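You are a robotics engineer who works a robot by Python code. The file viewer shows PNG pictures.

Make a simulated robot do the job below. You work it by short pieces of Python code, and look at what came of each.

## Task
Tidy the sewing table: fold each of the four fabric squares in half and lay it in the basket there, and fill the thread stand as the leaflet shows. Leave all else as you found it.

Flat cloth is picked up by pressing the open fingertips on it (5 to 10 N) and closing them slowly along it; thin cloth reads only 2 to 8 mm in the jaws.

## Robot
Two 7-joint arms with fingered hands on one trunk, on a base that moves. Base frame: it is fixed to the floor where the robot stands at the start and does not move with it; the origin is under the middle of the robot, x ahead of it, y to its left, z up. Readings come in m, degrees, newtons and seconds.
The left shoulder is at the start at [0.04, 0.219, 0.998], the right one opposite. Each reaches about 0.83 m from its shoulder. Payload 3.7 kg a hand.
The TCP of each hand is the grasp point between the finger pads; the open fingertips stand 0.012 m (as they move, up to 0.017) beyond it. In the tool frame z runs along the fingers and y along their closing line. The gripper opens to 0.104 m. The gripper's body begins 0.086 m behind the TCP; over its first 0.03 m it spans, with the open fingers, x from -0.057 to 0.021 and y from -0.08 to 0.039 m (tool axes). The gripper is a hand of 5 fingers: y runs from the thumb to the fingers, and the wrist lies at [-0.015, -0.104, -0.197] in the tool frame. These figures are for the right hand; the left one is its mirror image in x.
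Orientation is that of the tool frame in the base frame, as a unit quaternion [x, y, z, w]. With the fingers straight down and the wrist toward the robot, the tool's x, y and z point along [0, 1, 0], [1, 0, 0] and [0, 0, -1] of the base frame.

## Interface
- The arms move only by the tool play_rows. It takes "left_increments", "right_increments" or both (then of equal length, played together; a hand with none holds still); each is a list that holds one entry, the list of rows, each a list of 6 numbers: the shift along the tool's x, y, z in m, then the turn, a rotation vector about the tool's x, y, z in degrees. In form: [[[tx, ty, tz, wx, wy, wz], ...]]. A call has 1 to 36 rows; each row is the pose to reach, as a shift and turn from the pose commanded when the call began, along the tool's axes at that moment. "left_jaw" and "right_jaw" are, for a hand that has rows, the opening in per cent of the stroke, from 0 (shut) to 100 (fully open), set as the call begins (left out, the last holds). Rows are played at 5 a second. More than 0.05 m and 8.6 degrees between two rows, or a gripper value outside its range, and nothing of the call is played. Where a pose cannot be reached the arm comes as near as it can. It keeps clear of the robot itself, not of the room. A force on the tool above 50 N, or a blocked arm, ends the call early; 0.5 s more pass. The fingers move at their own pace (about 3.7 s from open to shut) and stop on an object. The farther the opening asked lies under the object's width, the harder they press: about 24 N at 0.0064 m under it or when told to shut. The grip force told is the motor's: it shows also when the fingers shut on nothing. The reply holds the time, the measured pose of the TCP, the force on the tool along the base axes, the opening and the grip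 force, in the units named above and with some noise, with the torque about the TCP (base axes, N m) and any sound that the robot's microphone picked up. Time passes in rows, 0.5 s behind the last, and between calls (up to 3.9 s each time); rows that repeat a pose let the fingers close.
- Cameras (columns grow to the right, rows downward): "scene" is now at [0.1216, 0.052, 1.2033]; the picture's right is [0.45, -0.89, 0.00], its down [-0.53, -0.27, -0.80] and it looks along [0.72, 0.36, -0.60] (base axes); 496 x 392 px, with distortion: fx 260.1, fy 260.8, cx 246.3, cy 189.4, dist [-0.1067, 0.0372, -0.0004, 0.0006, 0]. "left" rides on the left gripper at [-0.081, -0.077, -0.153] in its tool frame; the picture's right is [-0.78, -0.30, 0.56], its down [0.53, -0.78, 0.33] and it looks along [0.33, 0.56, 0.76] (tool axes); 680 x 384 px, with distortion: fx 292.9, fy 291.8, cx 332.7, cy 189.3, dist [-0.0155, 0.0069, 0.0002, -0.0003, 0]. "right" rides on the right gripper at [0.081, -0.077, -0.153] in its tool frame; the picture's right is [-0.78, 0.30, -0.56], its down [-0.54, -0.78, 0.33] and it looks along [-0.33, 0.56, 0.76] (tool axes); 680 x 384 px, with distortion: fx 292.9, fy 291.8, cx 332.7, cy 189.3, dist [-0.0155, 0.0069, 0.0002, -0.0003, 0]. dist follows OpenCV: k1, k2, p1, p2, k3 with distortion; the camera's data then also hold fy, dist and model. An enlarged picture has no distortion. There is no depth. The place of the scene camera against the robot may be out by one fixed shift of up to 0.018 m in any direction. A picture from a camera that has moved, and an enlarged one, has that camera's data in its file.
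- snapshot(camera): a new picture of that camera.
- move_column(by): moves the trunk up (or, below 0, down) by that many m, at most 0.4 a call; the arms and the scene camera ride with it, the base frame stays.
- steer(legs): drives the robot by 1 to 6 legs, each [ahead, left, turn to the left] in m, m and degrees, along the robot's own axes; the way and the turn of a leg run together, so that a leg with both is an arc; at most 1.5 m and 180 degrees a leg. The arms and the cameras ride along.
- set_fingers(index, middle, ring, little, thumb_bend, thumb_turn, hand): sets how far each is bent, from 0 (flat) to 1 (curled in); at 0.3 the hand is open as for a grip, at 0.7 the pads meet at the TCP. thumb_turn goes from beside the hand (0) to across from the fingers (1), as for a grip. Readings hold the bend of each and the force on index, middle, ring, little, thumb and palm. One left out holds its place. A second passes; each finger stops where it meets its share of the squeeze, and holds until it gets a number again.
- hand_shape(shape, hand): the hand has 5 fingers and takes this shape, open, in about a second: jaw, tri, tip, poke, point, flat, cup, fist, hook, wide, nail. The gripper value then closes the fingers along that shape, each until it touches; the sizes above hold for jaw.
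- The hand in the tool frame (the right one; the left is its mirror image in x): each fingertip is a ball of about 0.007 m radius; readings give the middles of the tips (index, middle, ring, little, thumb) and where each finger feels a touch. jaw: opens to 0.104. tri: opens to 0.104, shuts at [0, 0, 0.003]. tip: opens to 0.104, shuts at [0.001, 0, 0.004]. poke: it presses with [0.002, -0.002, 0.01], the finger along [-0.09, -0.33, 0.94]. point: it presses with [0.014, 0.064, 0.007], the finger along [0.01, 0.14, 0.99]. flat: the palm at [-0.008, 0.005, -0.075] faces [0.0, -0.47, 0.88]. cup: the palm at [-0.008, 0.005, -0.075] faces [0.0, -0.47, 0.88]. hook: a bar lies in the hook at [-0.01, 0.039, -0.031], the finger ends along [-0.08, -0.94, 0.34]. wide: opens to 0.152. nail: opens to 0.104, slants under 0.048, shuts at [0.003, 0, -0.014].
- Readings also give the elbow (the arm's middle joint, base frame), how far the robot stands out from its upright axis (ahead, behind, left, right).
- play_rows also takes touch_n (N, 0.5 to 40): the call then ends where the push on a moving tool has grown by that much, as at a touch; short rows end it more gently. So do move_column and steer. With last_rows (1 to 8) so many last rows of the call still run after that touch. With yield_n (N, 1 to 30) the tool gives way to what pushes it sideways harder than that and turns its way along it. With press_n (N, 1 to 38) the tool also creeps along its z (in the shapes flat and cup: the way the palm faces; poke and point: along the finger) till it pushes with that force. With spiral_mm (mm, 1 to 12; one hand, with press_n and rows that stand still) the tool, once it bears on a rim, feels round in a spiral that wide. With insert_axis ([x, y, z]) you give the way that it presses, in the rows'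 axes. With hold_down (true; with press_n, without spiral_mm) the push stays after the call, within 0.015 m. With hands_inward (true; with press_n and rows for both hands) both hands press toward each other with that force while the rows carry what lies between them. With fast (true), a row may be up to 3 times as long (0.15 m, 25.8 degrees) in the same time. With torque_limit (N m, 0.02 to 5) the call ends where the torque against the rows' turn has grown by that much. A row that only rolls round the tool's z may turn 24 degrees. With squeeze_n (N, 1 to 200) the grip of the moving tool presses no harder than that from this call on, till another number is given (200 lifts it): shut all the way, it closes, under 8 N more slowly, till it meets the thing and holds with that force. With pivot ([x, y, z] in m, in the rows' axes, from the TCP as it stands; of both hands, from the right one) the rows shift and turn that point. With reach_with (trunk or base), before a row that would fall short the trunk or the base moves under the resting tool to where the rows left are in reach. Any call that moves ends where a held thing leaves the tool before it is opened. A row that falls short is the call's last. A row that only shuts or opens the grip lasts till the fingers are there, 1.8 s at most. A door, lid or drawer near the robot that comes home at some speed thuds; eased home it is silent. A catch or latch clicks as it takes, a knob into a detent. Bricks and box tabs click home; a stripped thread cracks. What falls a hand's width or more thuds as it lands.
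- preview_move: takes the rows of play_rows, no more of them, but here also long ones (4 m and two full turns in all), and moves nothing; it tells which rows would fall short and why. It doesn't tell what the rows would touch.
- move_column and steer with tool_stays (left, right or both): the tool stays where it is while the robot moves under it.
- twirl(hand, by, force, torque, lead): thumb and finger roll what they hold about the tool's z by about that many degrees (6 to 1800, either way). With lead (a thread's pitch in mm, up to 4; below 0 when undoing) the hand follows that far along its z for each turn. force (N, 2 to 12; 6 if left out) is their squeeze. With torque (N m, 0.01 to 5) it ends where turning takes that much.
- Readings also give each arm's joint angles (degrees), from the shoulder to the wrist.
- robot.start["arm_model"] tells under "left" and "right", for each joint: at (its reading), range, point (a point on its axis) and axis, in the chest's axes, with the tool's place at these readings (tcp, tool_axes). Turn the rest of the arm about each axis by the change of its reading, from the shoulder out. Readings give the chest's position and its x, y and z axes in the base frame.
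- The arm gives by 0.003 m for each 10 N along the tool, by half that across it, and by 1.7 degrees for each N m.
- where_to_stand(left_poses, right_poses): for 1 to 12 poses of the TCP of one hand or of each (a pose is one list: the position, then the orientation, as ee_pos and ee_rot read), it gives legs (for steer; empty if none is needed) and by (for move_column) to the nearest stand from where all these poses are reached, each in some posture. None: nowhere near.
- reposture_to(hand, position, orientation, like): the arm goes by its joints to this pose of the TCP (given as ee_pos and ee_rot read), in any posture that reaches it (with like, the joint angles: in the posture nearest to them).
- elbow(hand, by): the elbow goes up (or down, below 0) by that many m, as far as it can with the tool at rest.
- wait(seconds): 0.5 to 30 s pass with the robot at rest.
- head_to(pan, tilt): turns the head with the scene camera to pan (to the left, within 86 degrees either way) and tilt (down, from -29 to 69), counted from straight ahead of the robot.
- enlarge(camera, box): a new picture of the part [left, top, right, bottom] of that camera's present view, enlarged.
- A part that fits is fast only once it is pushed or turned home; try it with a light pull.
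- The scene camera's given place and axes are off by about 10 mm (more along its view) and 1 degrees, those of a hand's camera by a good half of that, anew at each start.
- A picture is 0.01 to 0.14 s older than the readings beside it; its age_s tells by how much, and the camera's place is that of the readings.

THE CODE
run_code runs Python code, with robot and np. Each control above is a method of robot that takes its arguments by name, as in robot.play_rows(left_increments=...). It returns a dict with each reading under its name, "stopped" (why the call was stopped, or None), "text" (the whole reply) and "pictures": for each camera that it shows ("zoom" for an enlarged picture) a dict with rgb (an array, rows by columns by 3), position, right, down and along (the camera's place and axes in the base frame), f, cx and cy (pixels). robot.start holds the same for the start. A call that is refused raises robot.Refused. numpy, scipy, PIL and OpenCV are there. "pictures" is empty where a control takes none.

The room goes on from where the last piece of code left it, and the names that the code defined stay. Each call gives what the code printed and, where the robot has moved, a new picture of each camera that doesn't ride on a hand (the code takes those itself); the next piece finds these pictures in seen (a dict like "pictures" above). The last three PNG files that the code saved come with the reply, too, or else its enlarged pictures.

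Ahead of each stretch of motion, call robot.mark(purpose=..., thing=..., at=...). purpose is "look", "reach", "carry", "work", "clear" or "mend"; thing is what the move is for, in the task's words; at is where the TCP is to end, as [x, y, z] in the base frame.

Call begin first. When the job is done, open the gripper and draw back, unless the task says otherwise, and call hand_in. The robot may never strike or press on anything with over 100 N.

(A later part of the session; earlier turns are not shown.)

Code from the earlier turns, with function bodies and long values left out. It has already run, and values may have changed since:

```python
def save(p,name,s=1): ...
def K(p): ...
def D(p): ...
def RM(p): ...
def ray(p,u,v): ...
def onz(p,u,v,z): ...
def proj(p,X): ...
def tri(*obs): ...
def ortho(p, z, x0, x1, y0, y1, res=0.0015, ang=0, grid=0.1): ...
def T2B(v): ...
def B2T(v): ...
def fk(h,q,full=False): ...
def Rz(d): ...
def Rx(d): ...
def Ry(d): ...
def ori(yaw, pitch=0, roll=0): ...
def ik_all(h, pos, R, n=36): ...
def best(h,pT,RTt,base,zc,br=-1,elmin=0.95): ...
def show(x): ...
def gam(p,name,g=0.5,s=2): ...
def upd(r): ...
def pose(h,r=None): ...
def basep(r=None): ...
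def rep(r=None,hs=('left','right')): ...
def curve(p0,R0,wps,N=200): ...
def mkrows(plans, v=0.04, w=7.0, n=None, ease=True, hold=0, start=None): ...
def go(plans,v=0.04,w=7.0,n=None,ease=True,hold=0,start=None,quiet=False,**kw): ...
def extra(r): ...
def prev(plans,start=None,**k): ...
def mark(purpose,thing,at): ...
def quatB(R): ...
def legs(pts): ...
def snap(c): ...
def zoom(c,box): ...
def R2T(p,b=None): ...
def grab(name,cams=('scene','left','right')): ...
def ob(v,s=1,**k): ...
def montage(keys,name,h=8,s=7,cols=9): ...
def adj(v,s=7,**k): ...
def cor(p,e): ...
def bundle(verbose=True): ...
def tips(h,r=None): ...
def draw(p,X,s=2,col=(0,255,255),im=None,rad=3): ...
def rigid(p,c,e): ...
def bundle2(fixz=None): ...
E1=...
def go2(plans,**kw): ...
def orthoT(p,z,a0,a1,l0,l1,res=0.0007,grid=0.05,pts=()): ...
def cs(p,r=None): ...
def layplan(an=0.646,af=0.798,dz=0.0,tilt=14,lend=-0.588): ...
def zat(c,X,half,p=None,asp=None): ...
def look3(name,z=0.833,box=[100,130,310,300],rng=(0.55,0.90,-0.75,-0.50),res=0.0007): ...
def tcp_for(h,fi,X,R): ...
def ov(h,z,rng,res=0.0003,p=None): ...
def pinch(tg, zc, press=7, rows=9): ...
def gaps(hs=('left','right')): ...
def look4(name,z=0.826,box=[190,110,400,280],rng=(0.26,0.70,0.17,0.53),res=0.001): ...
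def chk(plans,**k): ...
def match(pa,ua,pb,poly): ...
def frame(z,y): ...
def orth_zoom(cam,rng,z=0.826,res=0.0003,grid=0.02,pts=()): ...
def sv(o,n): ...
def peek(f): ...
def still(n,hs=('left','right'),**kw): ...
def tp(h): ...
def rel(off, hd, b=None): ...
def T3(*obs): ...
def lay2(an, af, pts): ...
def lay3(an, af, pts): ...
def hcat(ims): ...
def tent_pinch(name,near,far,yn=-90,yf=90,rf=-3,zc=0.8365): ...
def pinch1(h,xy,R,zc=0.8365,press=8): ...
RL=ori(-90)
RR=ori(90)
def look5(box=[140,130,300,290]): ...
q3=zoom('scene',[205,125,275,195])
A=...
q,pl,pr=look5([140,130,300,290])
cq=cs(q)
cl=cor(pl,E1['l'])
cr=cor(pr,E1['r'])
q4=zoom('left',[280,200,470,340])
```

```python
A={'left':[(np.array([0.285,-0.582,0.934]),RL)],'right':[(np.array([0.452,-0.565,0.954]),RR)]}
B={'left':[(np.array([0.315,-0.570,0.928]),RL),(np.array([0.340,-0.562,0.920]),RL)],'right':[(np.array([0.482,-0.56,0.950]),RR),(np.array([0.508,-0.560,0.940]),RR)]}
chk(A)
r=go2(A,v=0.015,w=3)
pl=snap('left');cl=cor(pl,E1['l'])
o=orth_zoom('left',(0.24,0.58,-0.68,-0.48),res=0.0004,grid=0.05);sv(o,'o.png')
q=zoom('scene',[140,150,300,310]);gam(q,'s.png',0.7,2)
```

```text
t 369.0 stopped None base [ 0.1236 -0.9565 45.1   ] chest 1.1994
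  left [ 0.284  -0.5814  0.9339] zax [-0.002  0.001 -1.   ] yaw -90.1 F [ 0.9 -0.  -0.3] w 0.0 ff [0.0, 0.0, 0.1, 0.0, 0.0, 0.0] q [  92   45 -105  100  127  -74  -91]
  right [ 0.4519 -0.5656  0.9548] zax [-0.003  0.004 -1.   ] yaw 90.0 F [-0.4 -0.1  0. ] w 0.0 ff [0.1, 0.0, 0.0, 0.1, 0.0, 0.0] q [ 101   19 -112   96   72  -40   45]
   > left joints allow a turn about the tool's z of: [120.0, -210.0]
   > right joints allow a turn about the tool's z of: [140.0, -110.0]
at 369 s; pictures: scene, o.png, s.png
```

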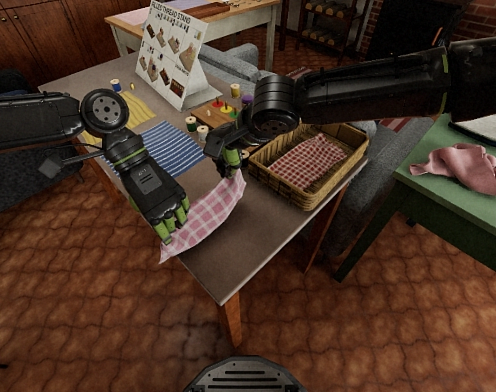

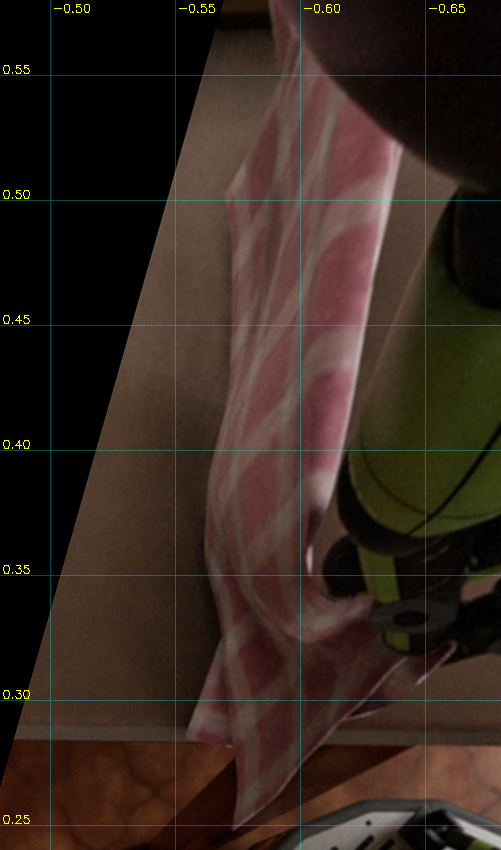

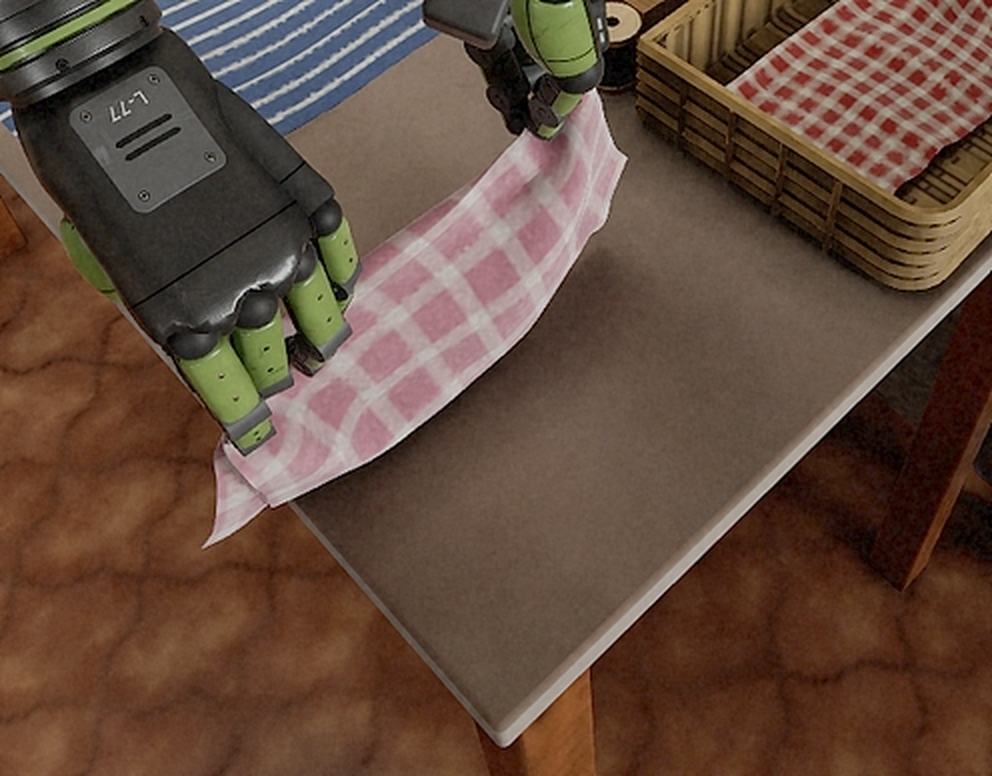

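```python
B={'left':[(np.array([0.325,-0.572,0.932]),RL),(np.array([0.345,-0.556,0.924]),RL),(np.array([0.345,-0.558,0.914]),RL)],'right':[(np.array([0.490,-0.555,0.954]),RR),(np.array([0.508,-0.548,0.946]),RR),(np.array([0.508,-0.556,0.934]),RR)]}
chk(B)
r=go2(B,v=0.012,w=3)
pl=snap('left');cl=cor(pl,E1['l'])
o=orth_zoom('left',(0.26,0.60,-0.68,-0.48),res=0.0004,grid=0.05);sv(o,'o.png')
q=zoom('scene',[140,140,300,300]);gam(q,'s.png',0.7,2)
q4=zoom('left',[180,180,480,384]);gam(q4,'l.png',0.6,2)
```

```text
t 371.5 stopped None base [ 0.1236 -0.9565 45.1   ] chest 1.1998
  left [ 0.3445 -0.5575  0.9141] zax [-0.002  0.001 -1.   ] yaw -90.1 F [ 0.7 -0.1 -0.1] w 0.0 ff [0.0, 0.0, 0.0, 0.0, 0.0, 0.0] q [  88   34 -103   82  128  -77  -97]
  right [ 0.5084 -0.5564  0.9338] zax [-0.003  0.004 -1.   ] yaw 90.0 F [-0.3  0.2  0.7] w 0.0 ff [0.0, 0.0, 0.0, 0.0, 0.1, 0.0] q [  97   21 -113   86   79  -36   30]
   > left joints allow a turn about the tool's z of: [100.0, -70.0]
   > right joints allow a turn about the tool's z of: [140.0, -80.0]
at 372 s; pictures: scene, o.png, s.png, l.png
```

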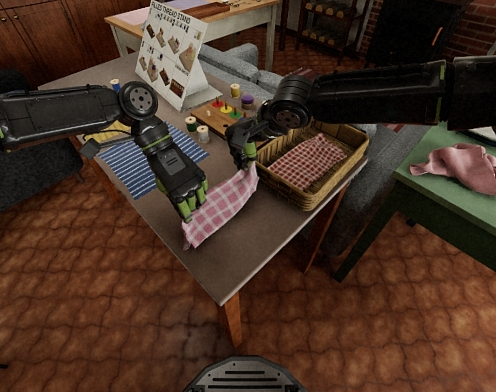

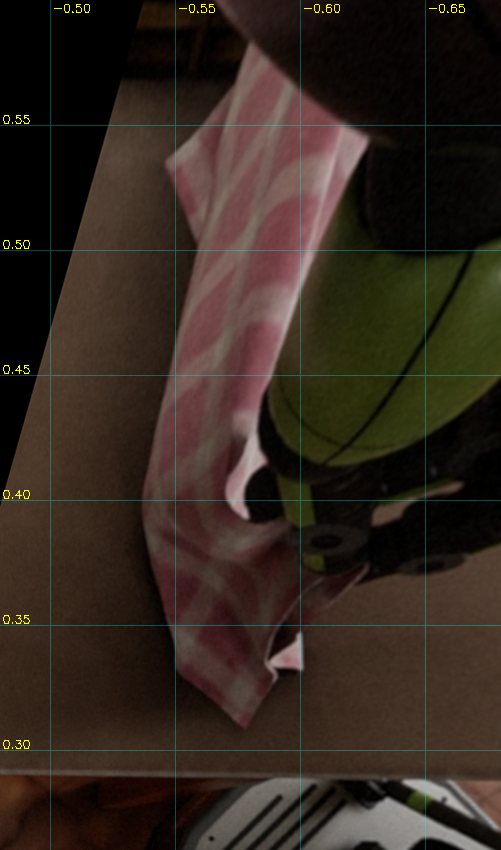

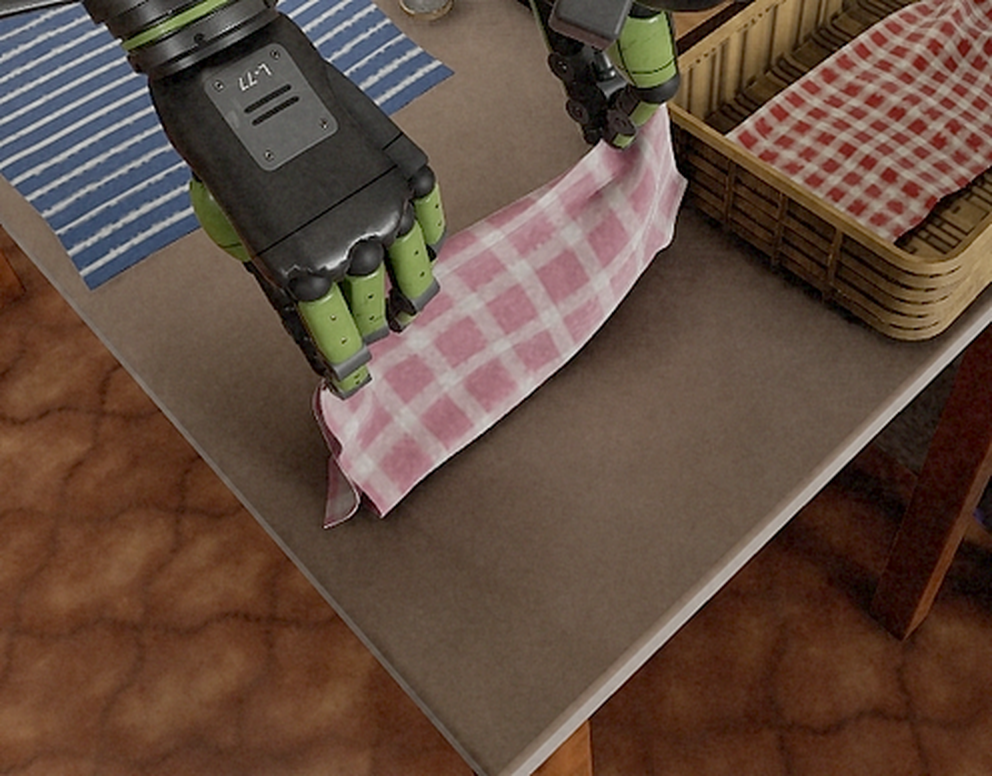

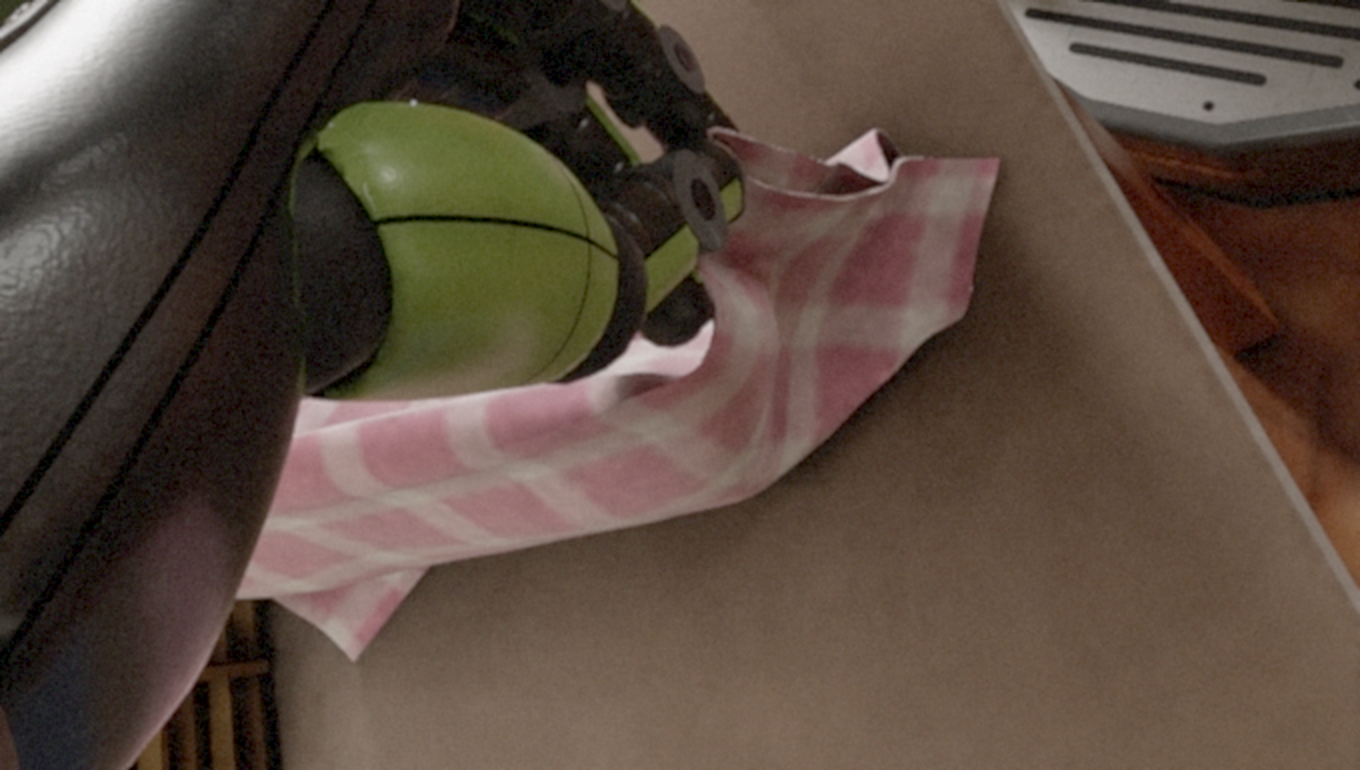

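```python
A=lay3(0.346,0.509,[(-0.585,-0.575,0.9,-2),(-0.62,-0.612,0.878,-8),(-0.648,-0.648,0.86,-14)])
A['right'][0]=(np.array([0.509,-0.575,0.912]),A['right'][0][1]);A['right'][1]=(np.array([0.509,-0.612,0.885]),A['right'][1][1])
chk(A)
r=go2(A,v=0.012,w=3)
ims=[orth_zoom(c,(0.27,0.59,-0.73,-0.51),z=0.827,res=0.0005,grid=0.05) for c in ('scene','left','right')]
sv(hcat(ims),'o.png')
q=zoom('scene',[150,160,310,310]);gam(q,'s.png',0.7,2)
q4=zoom('left',[180,180,520,384]);gam(q4,'l.png',0.6,2)
```

```text
t 375.4 stopped None base [ 0.1236 -0.9565 45.1   ] chest 1.1991
  left [ 0.3449 -0.6468  0.8598] zax [ 0.001  0.239 -0.971] yaw -90.1 F [ 0.4 -0.1  0.2] w 0.0 ff [0.0, 0.0, 0.1, 0.0, 0.0, 0.1] q [  91   26 -114  101  110  -57  -71]
  right [ 0.5093 -0.6482  0.8599] zax [-0.006  0.244 -0.97 ] yaw 90.2 F [-0.6 -0.5  0.9] w 0.0 ff [0.0, 0.0, 0.0, 0.1, 0.1, 0.0] q [  76   43 -106  107   28  -27   56]
   > left joints allow a turn about the tool's z of: [140.0, -140.0]
   > right joints allow a turn about the tool's z of: [150.0, -320.0]
at 375 s; pictures: scene, o.png, s.png, l.png
```

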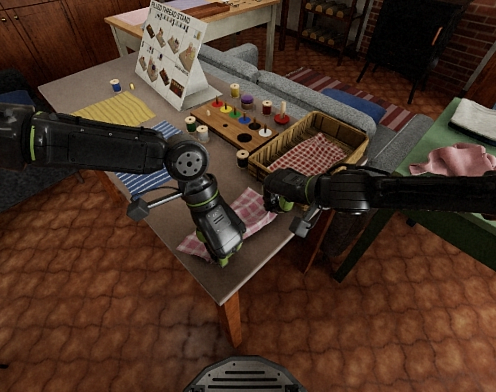

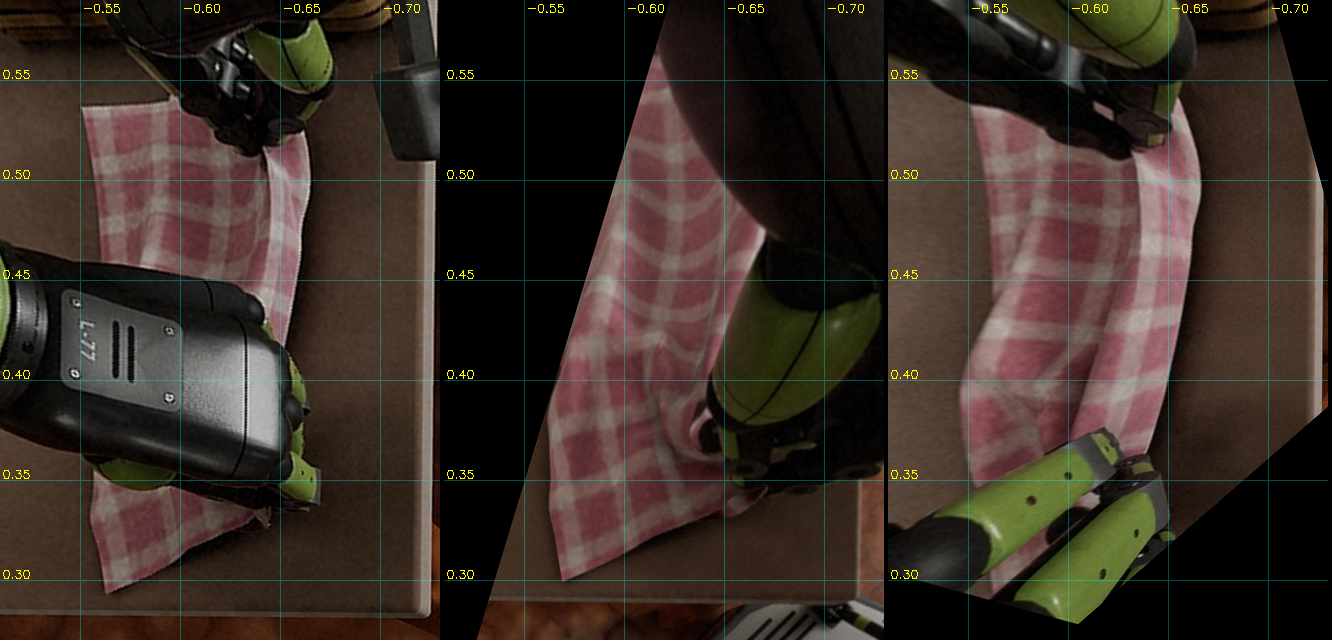

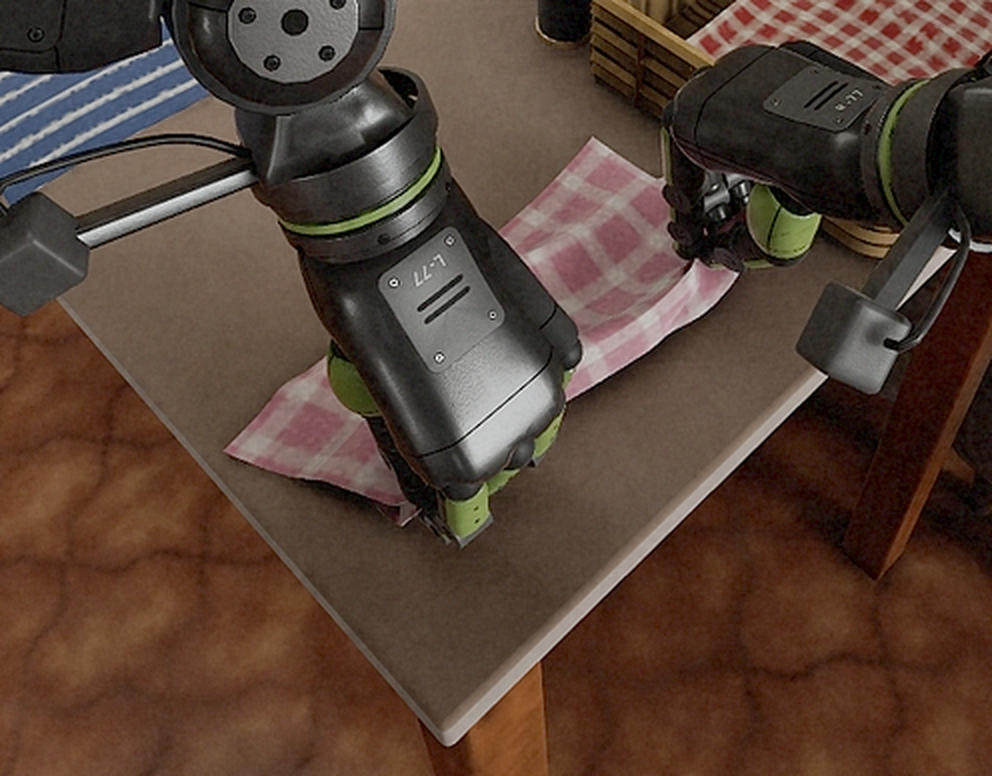

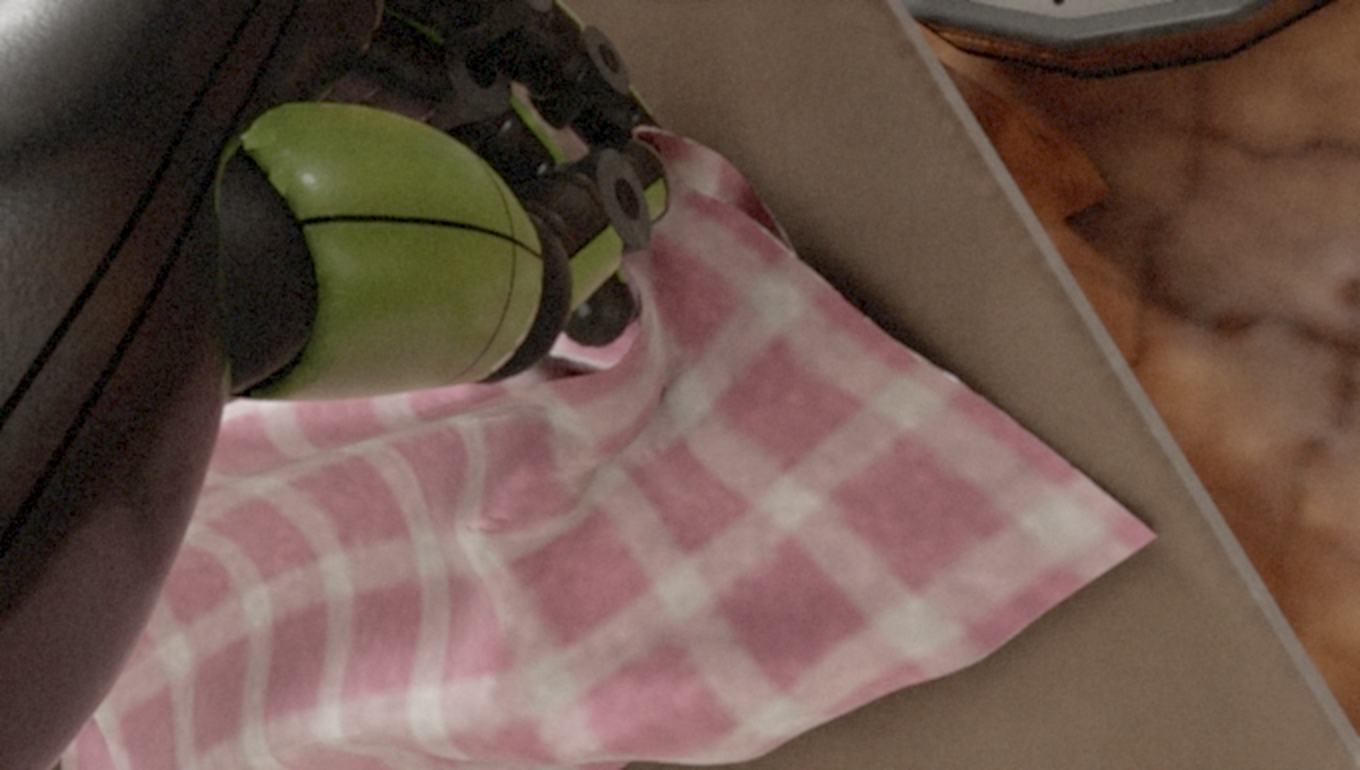

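```python
r=still(6,('left',),left_jaw=36)
r=go2({'left':[(np.array([0.343,-0.650,0.885]),ori(-90,-8)),(np.array([0.335,-0.652,0.915]),ori(-90,0))]},v=0.015,w=4)
ims=[orth_zoom(c,(0.27,0.59,-0.73,-0.51),z=0.827,res=0.0005,grid=0.05) for c in ('scene','left','right')]
sv(hcat(ims),'o.png')
q=zoom('scene',[150,160,310,310]);gam(q,'s.png',0.7,2)
q4=zoom('left',[180,130,520,384]);gam(q4,'l.png',0.6,2)
```

```text
t 379.0 stopped None base [ 0.1236 -0.9565 45.1   ] chest 1.1991
  left [ 0.334  -0.6508  0.9144] zax [-0.     0.004 -1.   ] yaw -89.8 F [ 0.5 -0.2 -0.1] w 0.0384 ff [0.0, 0.0, 0.0, 0.1, 0.0, 0.0] q [  89   34 -104  100  124  -65  -81]
   > left joints allow a turn about the tool's z of: [130.0, -50.0]
at 379 s; pictures: scene, o.png, s.png, l.png
```

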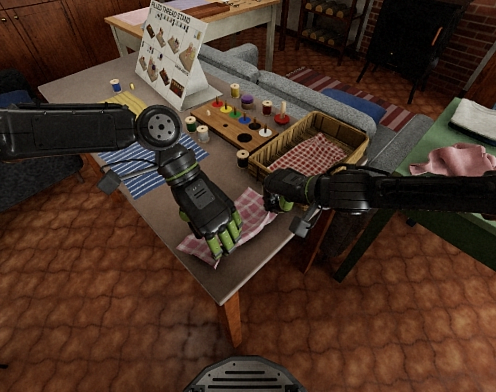

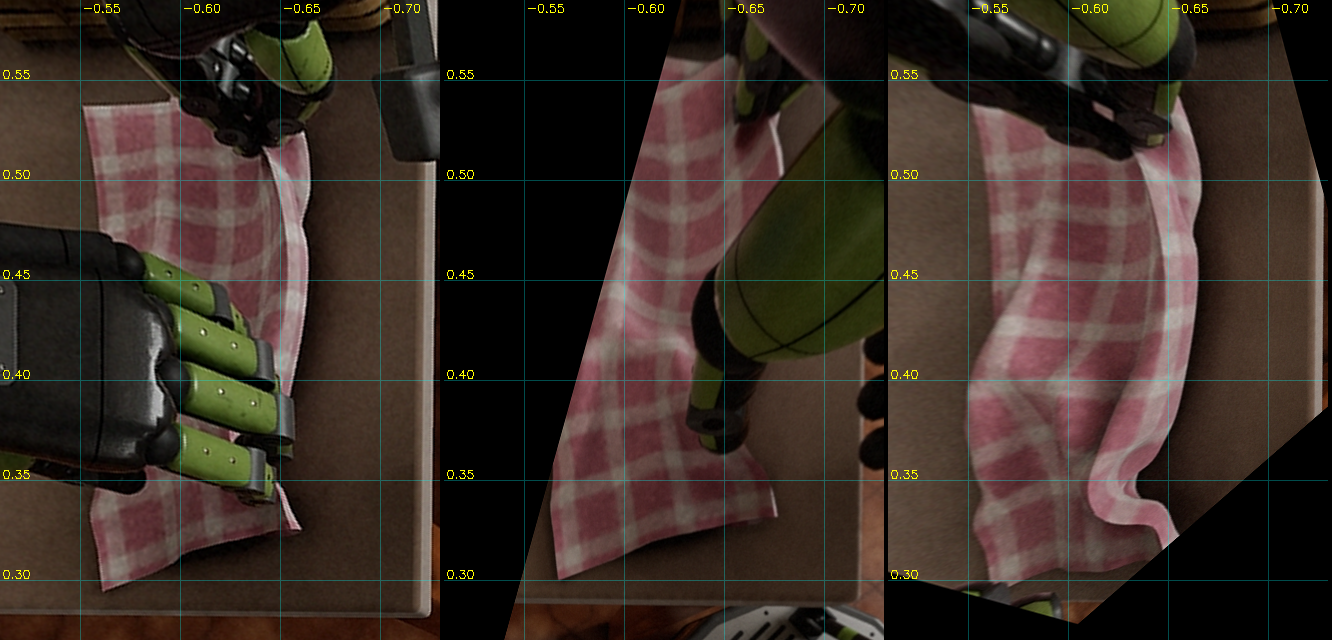

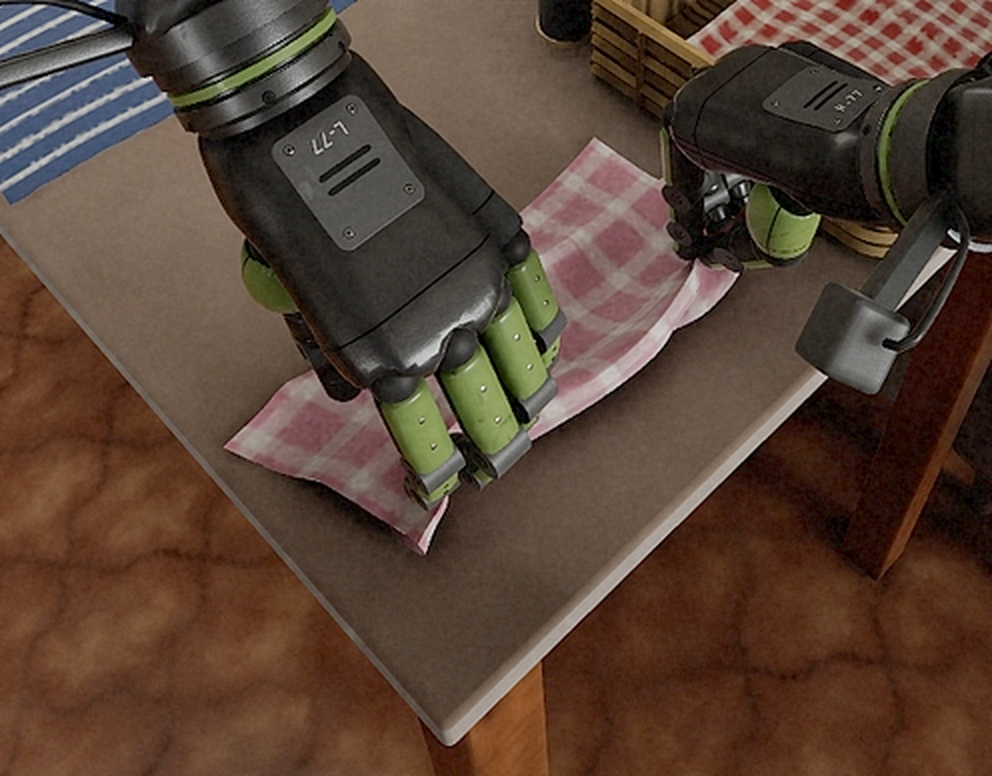

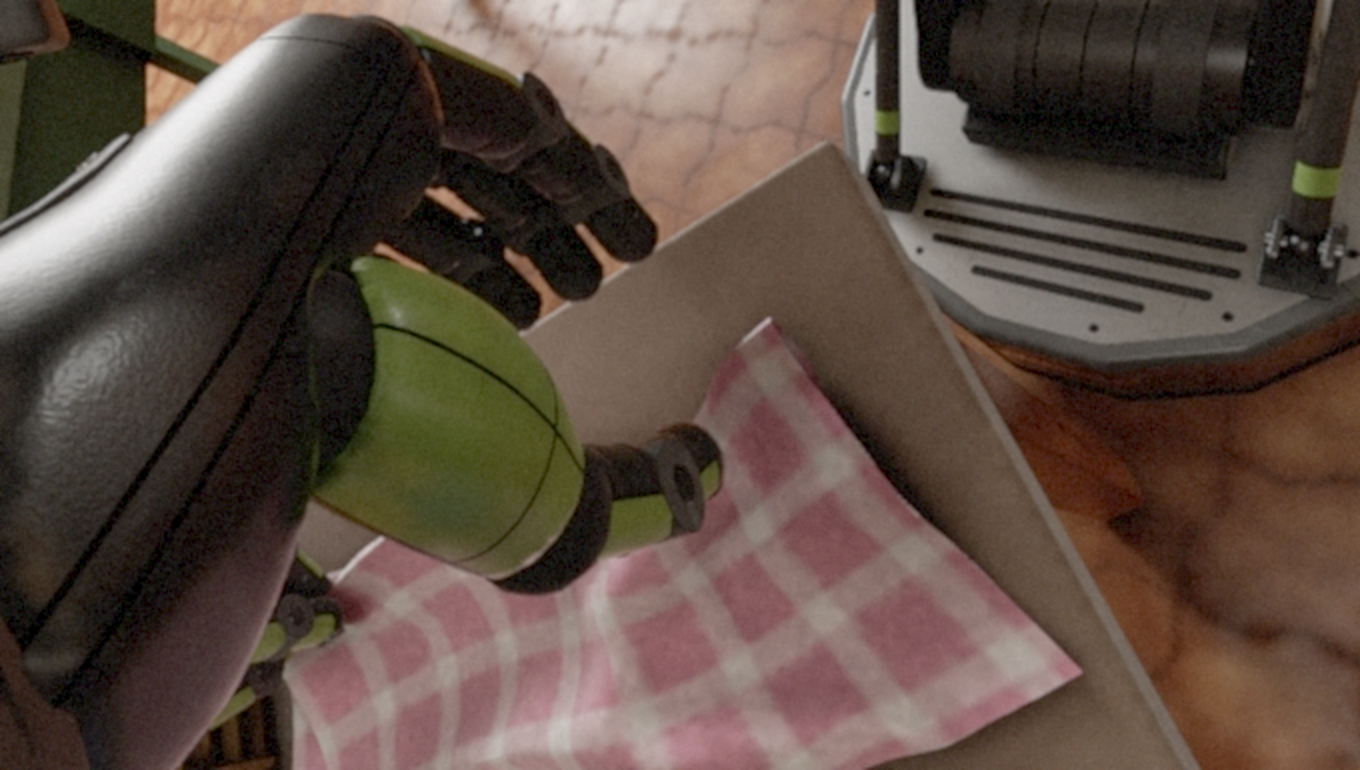

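```python
RN=ori(-90,-2)
r=go2({'left':[(np.array([0.362,-0.646,0.88]),RN),(np.array([0.368,-0.645,0.852]),RN)]},v=0.02,w=4,left_jaw=42)
r=go2({'left':[(np.array([0.368,-0.645,0.839]),RN)]},v=0.004,ease=False,touch_n=3)
q4=zoom('left',[180,130,520,384]);gam(q4,'l.png',0.6,2)
q5=zoom('right',[0,40,360,330]);gam(q5,'r.png',0.7,2)
```

```text
t 380.7 stopped None base [ 0.1236 -0.9565 45.1   ] chest 1.1993
  left [ 0.3672 -0.6441  0.8513] zax [ 0.001  0.033 -0.999] yaw -90.2 F [ 0.6  0.1 -0.1] w 0.0432 ff [0.0, 0.0, 0.1, 0.0, 0.0, 0.1] q [  83   26 -108   88  122  -62  -88]
   > left joints allow a turn about the tool's z of: [120.0, -50.0]
t 381.8 stopped None base [ 0.1236 -0.9565 45.1   ] chest 1.1993
  left [ 0.3666 -0.6449  0.8382] zax [ 0.001  0.033 -0.999] yaw -90.2 F [ 0.3 -0.1 -0.2] w 0.0432 ff [0.0, 0.0, 0.0, 0.1, 0.0, 0.0] q [  82   26 -108   87  121  -62  -88]
   > left joints allow a turn about the tool's z of: [120.0, -40.0]
at 382 s; pictures: scene, l.png, r.png
```

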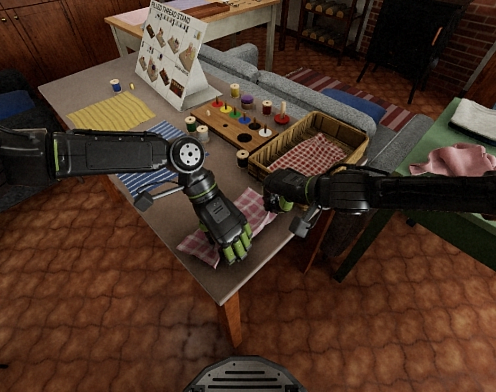

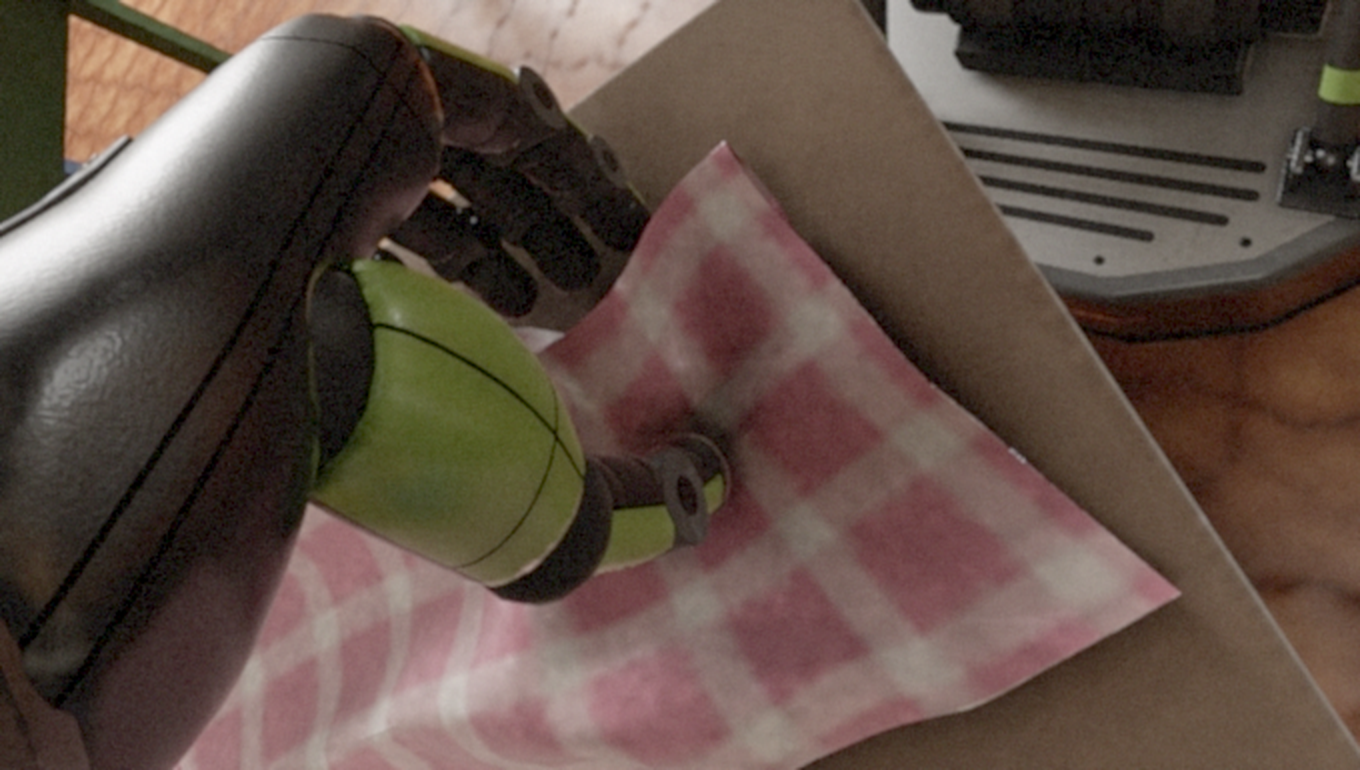

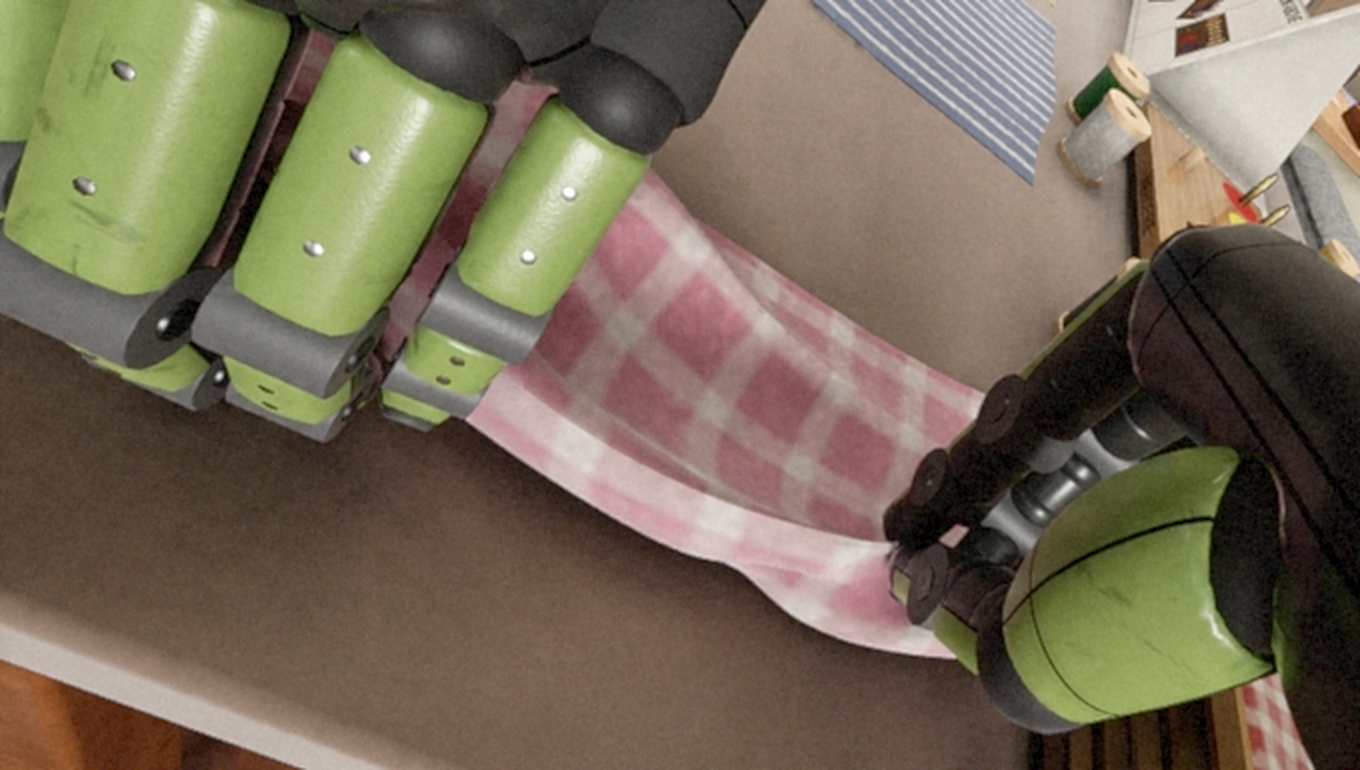

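```python
r=still(4,('right',),right_jaw=25)
A={'left':[(np.array([0.368,-0.645,0.88]),ori(-90)),(np.array([0.38,-0.66,0.92]),ori(-90))],'right':[(np.array([0.508,-0.652,0.89]),ori(90,8)),(np.array([0.55,-0.665,0.94]),ori(90))]}
A['right'][1]=(np.array([0.535,-0.665,0.94]),ori(90))
chk(A)
r=go2(A,v=0.02,w=4,quiet=True)
r=robot.steer(legs=legs([(0.005,-0.825,45)]));upd(r);CMD={};rep(r)
ims=[orth_zoom(c,(0.27,0.59,-0.73,-0.51),z=0.827,res=0.0005,grid=0.05) for c in ('scene','left','right')]
sv(hcat(ims),'o.png')
q=zoom('scene',[190,130,350,290]);gam(q,'s.png',0.7,2)
```

```text
t 387.4 stopped None base [ 0.0034 -0.8245 44.9   ] chest 1.1986
  left [ 0.2615 -0.5281  0.9186] zax [ 0.  0. -1.] yaw -90.2 F [ 0.4 -0.1 -0.3] w 0.0432 ff [0.0, 0.1, 0.0, 0.1, 0.1, 0.0] q [  89   26 -104   91  127  -67  -82]
  right [ 0.4174 -0.5347  0.9398] zax [-0.     0.004 -1.   ] yaw 90.0 F [-0.8  0.3  0. ] w 0.0296 ff [0.1, 0.1, 0.0, 0.1, 0.0, 0.0] q [ 104   39 -120  107   74  -33   33]
at 387 s; pictures: scene, o.png, s.png
```

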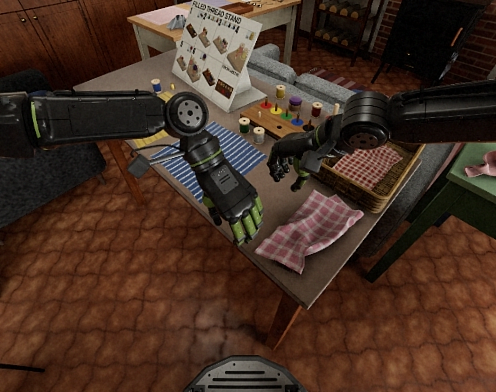

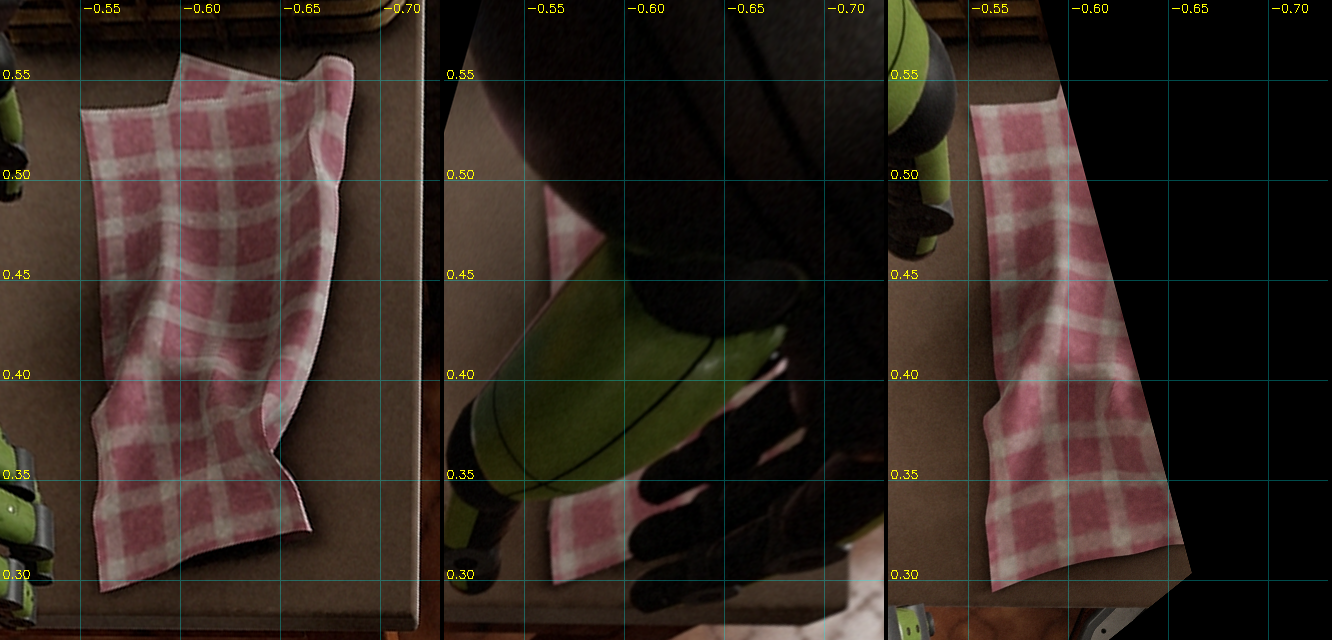

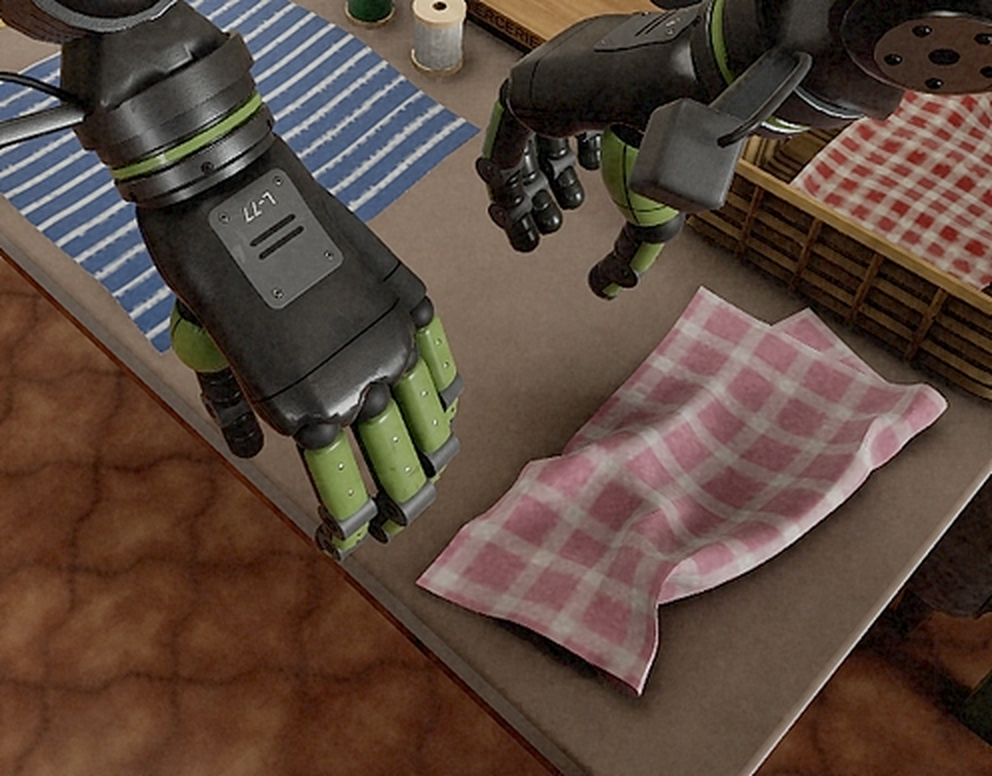

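```python
mark('mend','pink fabric square',[0.322,-0.42,0.836])
RL=ori(-90);RR=ori(90)
A={'left':[(np.array([0.30,-0.555,0.89]),RL),(np.array([0.322,-0.570,0.865]),RL),(np.array([0.322,-0.570,0.847]),RL)],
   'right':[(np.array([0.48,-0.555,0.90]),RR),(np.array([0.505,-0.570,0.865]),RR),(np.array([0.505,-0.570,0.847]),RR)]}
T={'left':A['left']+[(np.array([0.322,-0.415,0.836]),RL)],'right':A['right']+[(np.array([0.497,-0.415,0.836]),RR)]}
chk(T)
r=go2(A,v=0.015,w=4,left_jaw=0,right_jaw=0,quiet=True)
r=go2({'left':[(np.array([0.322,-0.570,0.8365]),RL)],'right':[(np.array([0.505,-0.570,0.8365]),RR)]},v=0.004,ease=False,touch_n=3)
def pdrag(d,n,press=4):
    # d: {hand: (da,dl)} pressed drag in n rows
    kw={}
    for h,(da,dl) in d.items():
        p,R=pose(h)
        v=R.T@np.array([da,dl,0.0])
        kw[h+'_increments']=[[[0,0,0,0,0,0]]*2+[[*(v*(i+1)/n),0,0,0] for i in range(n)]]
    r=robot.play_rows(**kw,press_n=press);upd(r)
    for h in d: CMD[h]=None
    rep(r,tuple(d));return r
r=pdrag({'left':(0,0.07),'right':(-0.003,0.07)},8)
o=orth_zoom('scene',(0.27,0.59,-0.73,-0.36),z=0.827,res=0.0005,grid=0.05);sv(o,'o.png')
q=zoom('scene',[190,130,350,290]);gam(q,'s.png',0.7,2)
```

```text
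t 391.4 stopped None base [ 0.0034 -0.8245 44.9   ] chest 1.1994
  left [ 0.3231 -0.5712  0.837 ] zax [-0.001 -0.002 -1.   ] yaw -90.2 F [ 0.3 -0.   0.4] w 0.0 ff [0.1, 0.0, 0.1, 0.1, 0.0, 0.0] q [  78   11 -104   73  123  -63  -86]
  right [ 0.5063 -0.5713  0.8364] zax [-0.001  0.007 -1.   ] yaw 89.9 F [-0.6  0.5  0.2] w 0.0 ff [0.0, 0.0, 0.1, 0.0, 0.0, 0.1] q [  90   44 -123   90   87  -20    4]
   > left joints allow a turn about the tool's z of: [110.0, -40.0]
   > right joints allow a turn about the tool's z of: [0.0, 0.0]
t 393.9 stopped None base [ 0.0034 -0.8245 44.9   ] chest 1.1995
  left [ 0.323  -0.5037  0.8367] zax [-0.003 -0.005 -1.   ] yaw -90.2 F [ 0.1 -2.2  4.6] w 0.0 ff [0.1, 0.0, 0.1, 0.1, 0.0, 0.1] q [  77   13 -101   62  124  -72  -96]
  right [ 0.503  -0.5013  0.8347] zax [-0.002  0.005 -1.   ] yaw 89.9 F [-0.5 -1.8  4. ] w 0.0 ff [0.0, 0.1, 0.0, 0.0, 0.1, 0.0] q [  86   32 -117   77   94  -24   -1]
at 395 s; pictures: scene, o.png, s.png
```

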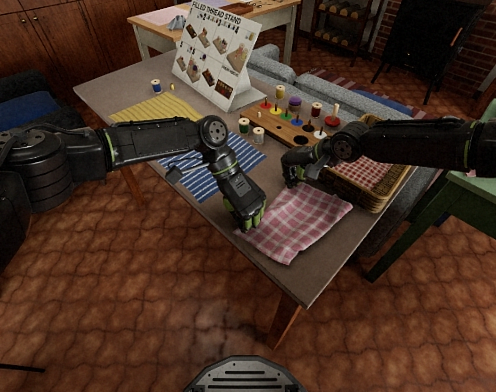

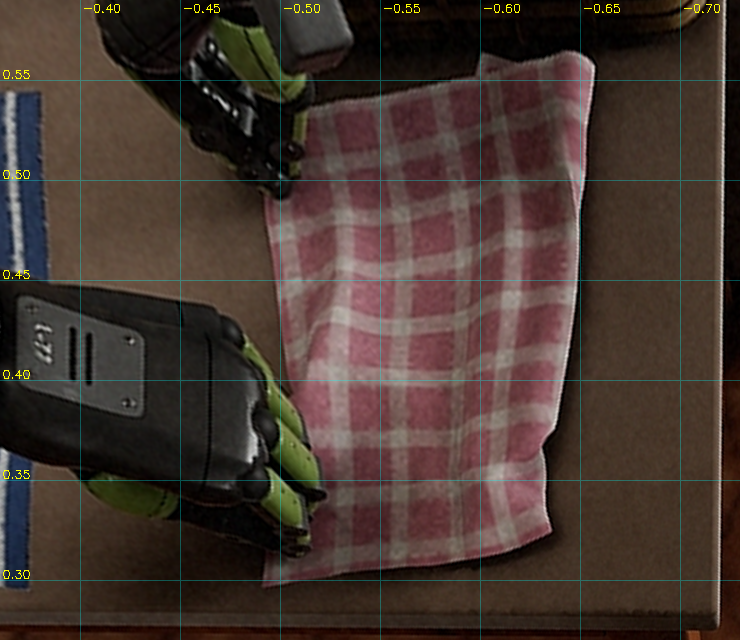

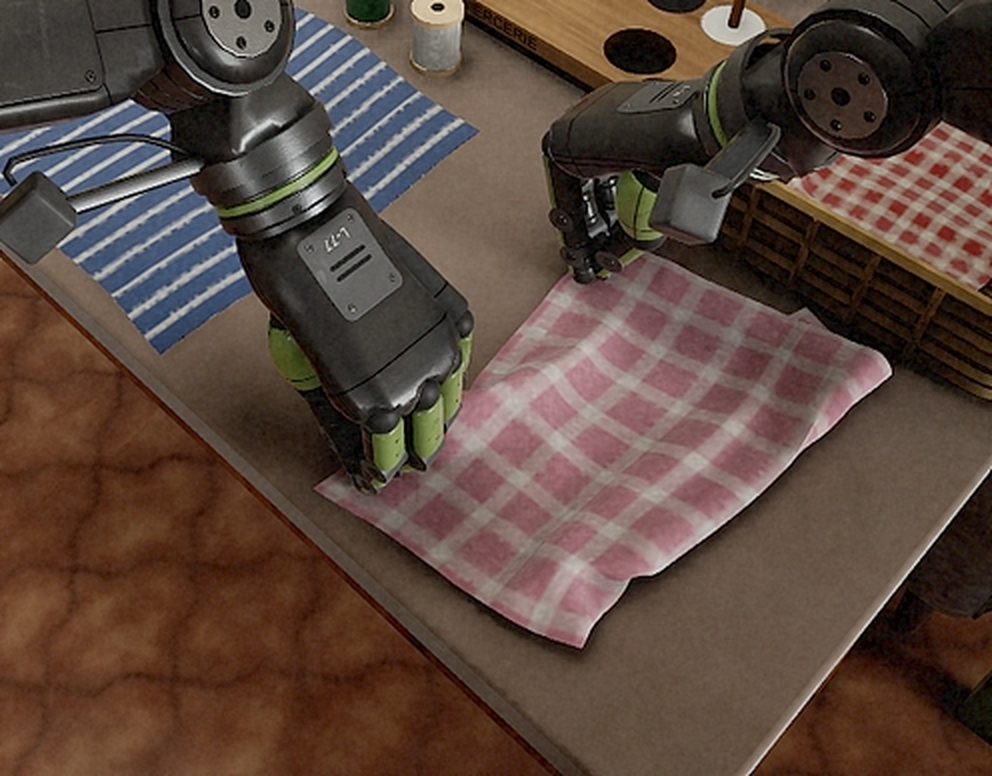

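```python
r=pdrag({'left':(0.004,0.088),'right':(-0.004,0.086)},10)
o=orth_zoom('scene',(0.27,0.59,-0.68,-0.30),z=0.827,res=0.0005,grid=0.05);sv(o,'o.png')
q=zoom('scene',[170,110,340,280]);gam(q,'s.png',0.7,2)
```

```text
t 400.1 stopped None base [ 0.0034 -0.8245 44.9   ] chest 1.1995
  left [ 0.327  -0.414   0.8368] zax [-0.004 -0.009 -1.   ] yaw -90.0 F [ 0.3 -2.   5. ] w 0.0 ff [0.0, 0.1, 0.1, 0.0, 0.0, 0.0] q [  76    9  -97   37  125  -86 -112]
  right [ 0.4988 -0.4146  0.8349] zax [-0.     0.004 -1.   ] yaw 89.9 F [-0.2 -1.8  3.5] w 0.0 ff [0.0, 0.0, 0.0, 0.0, 0.0, 0.0] q [  80   17 -107   54  103  -31  -13]
at 401 s; pictures: scene, o.png, s.png
```

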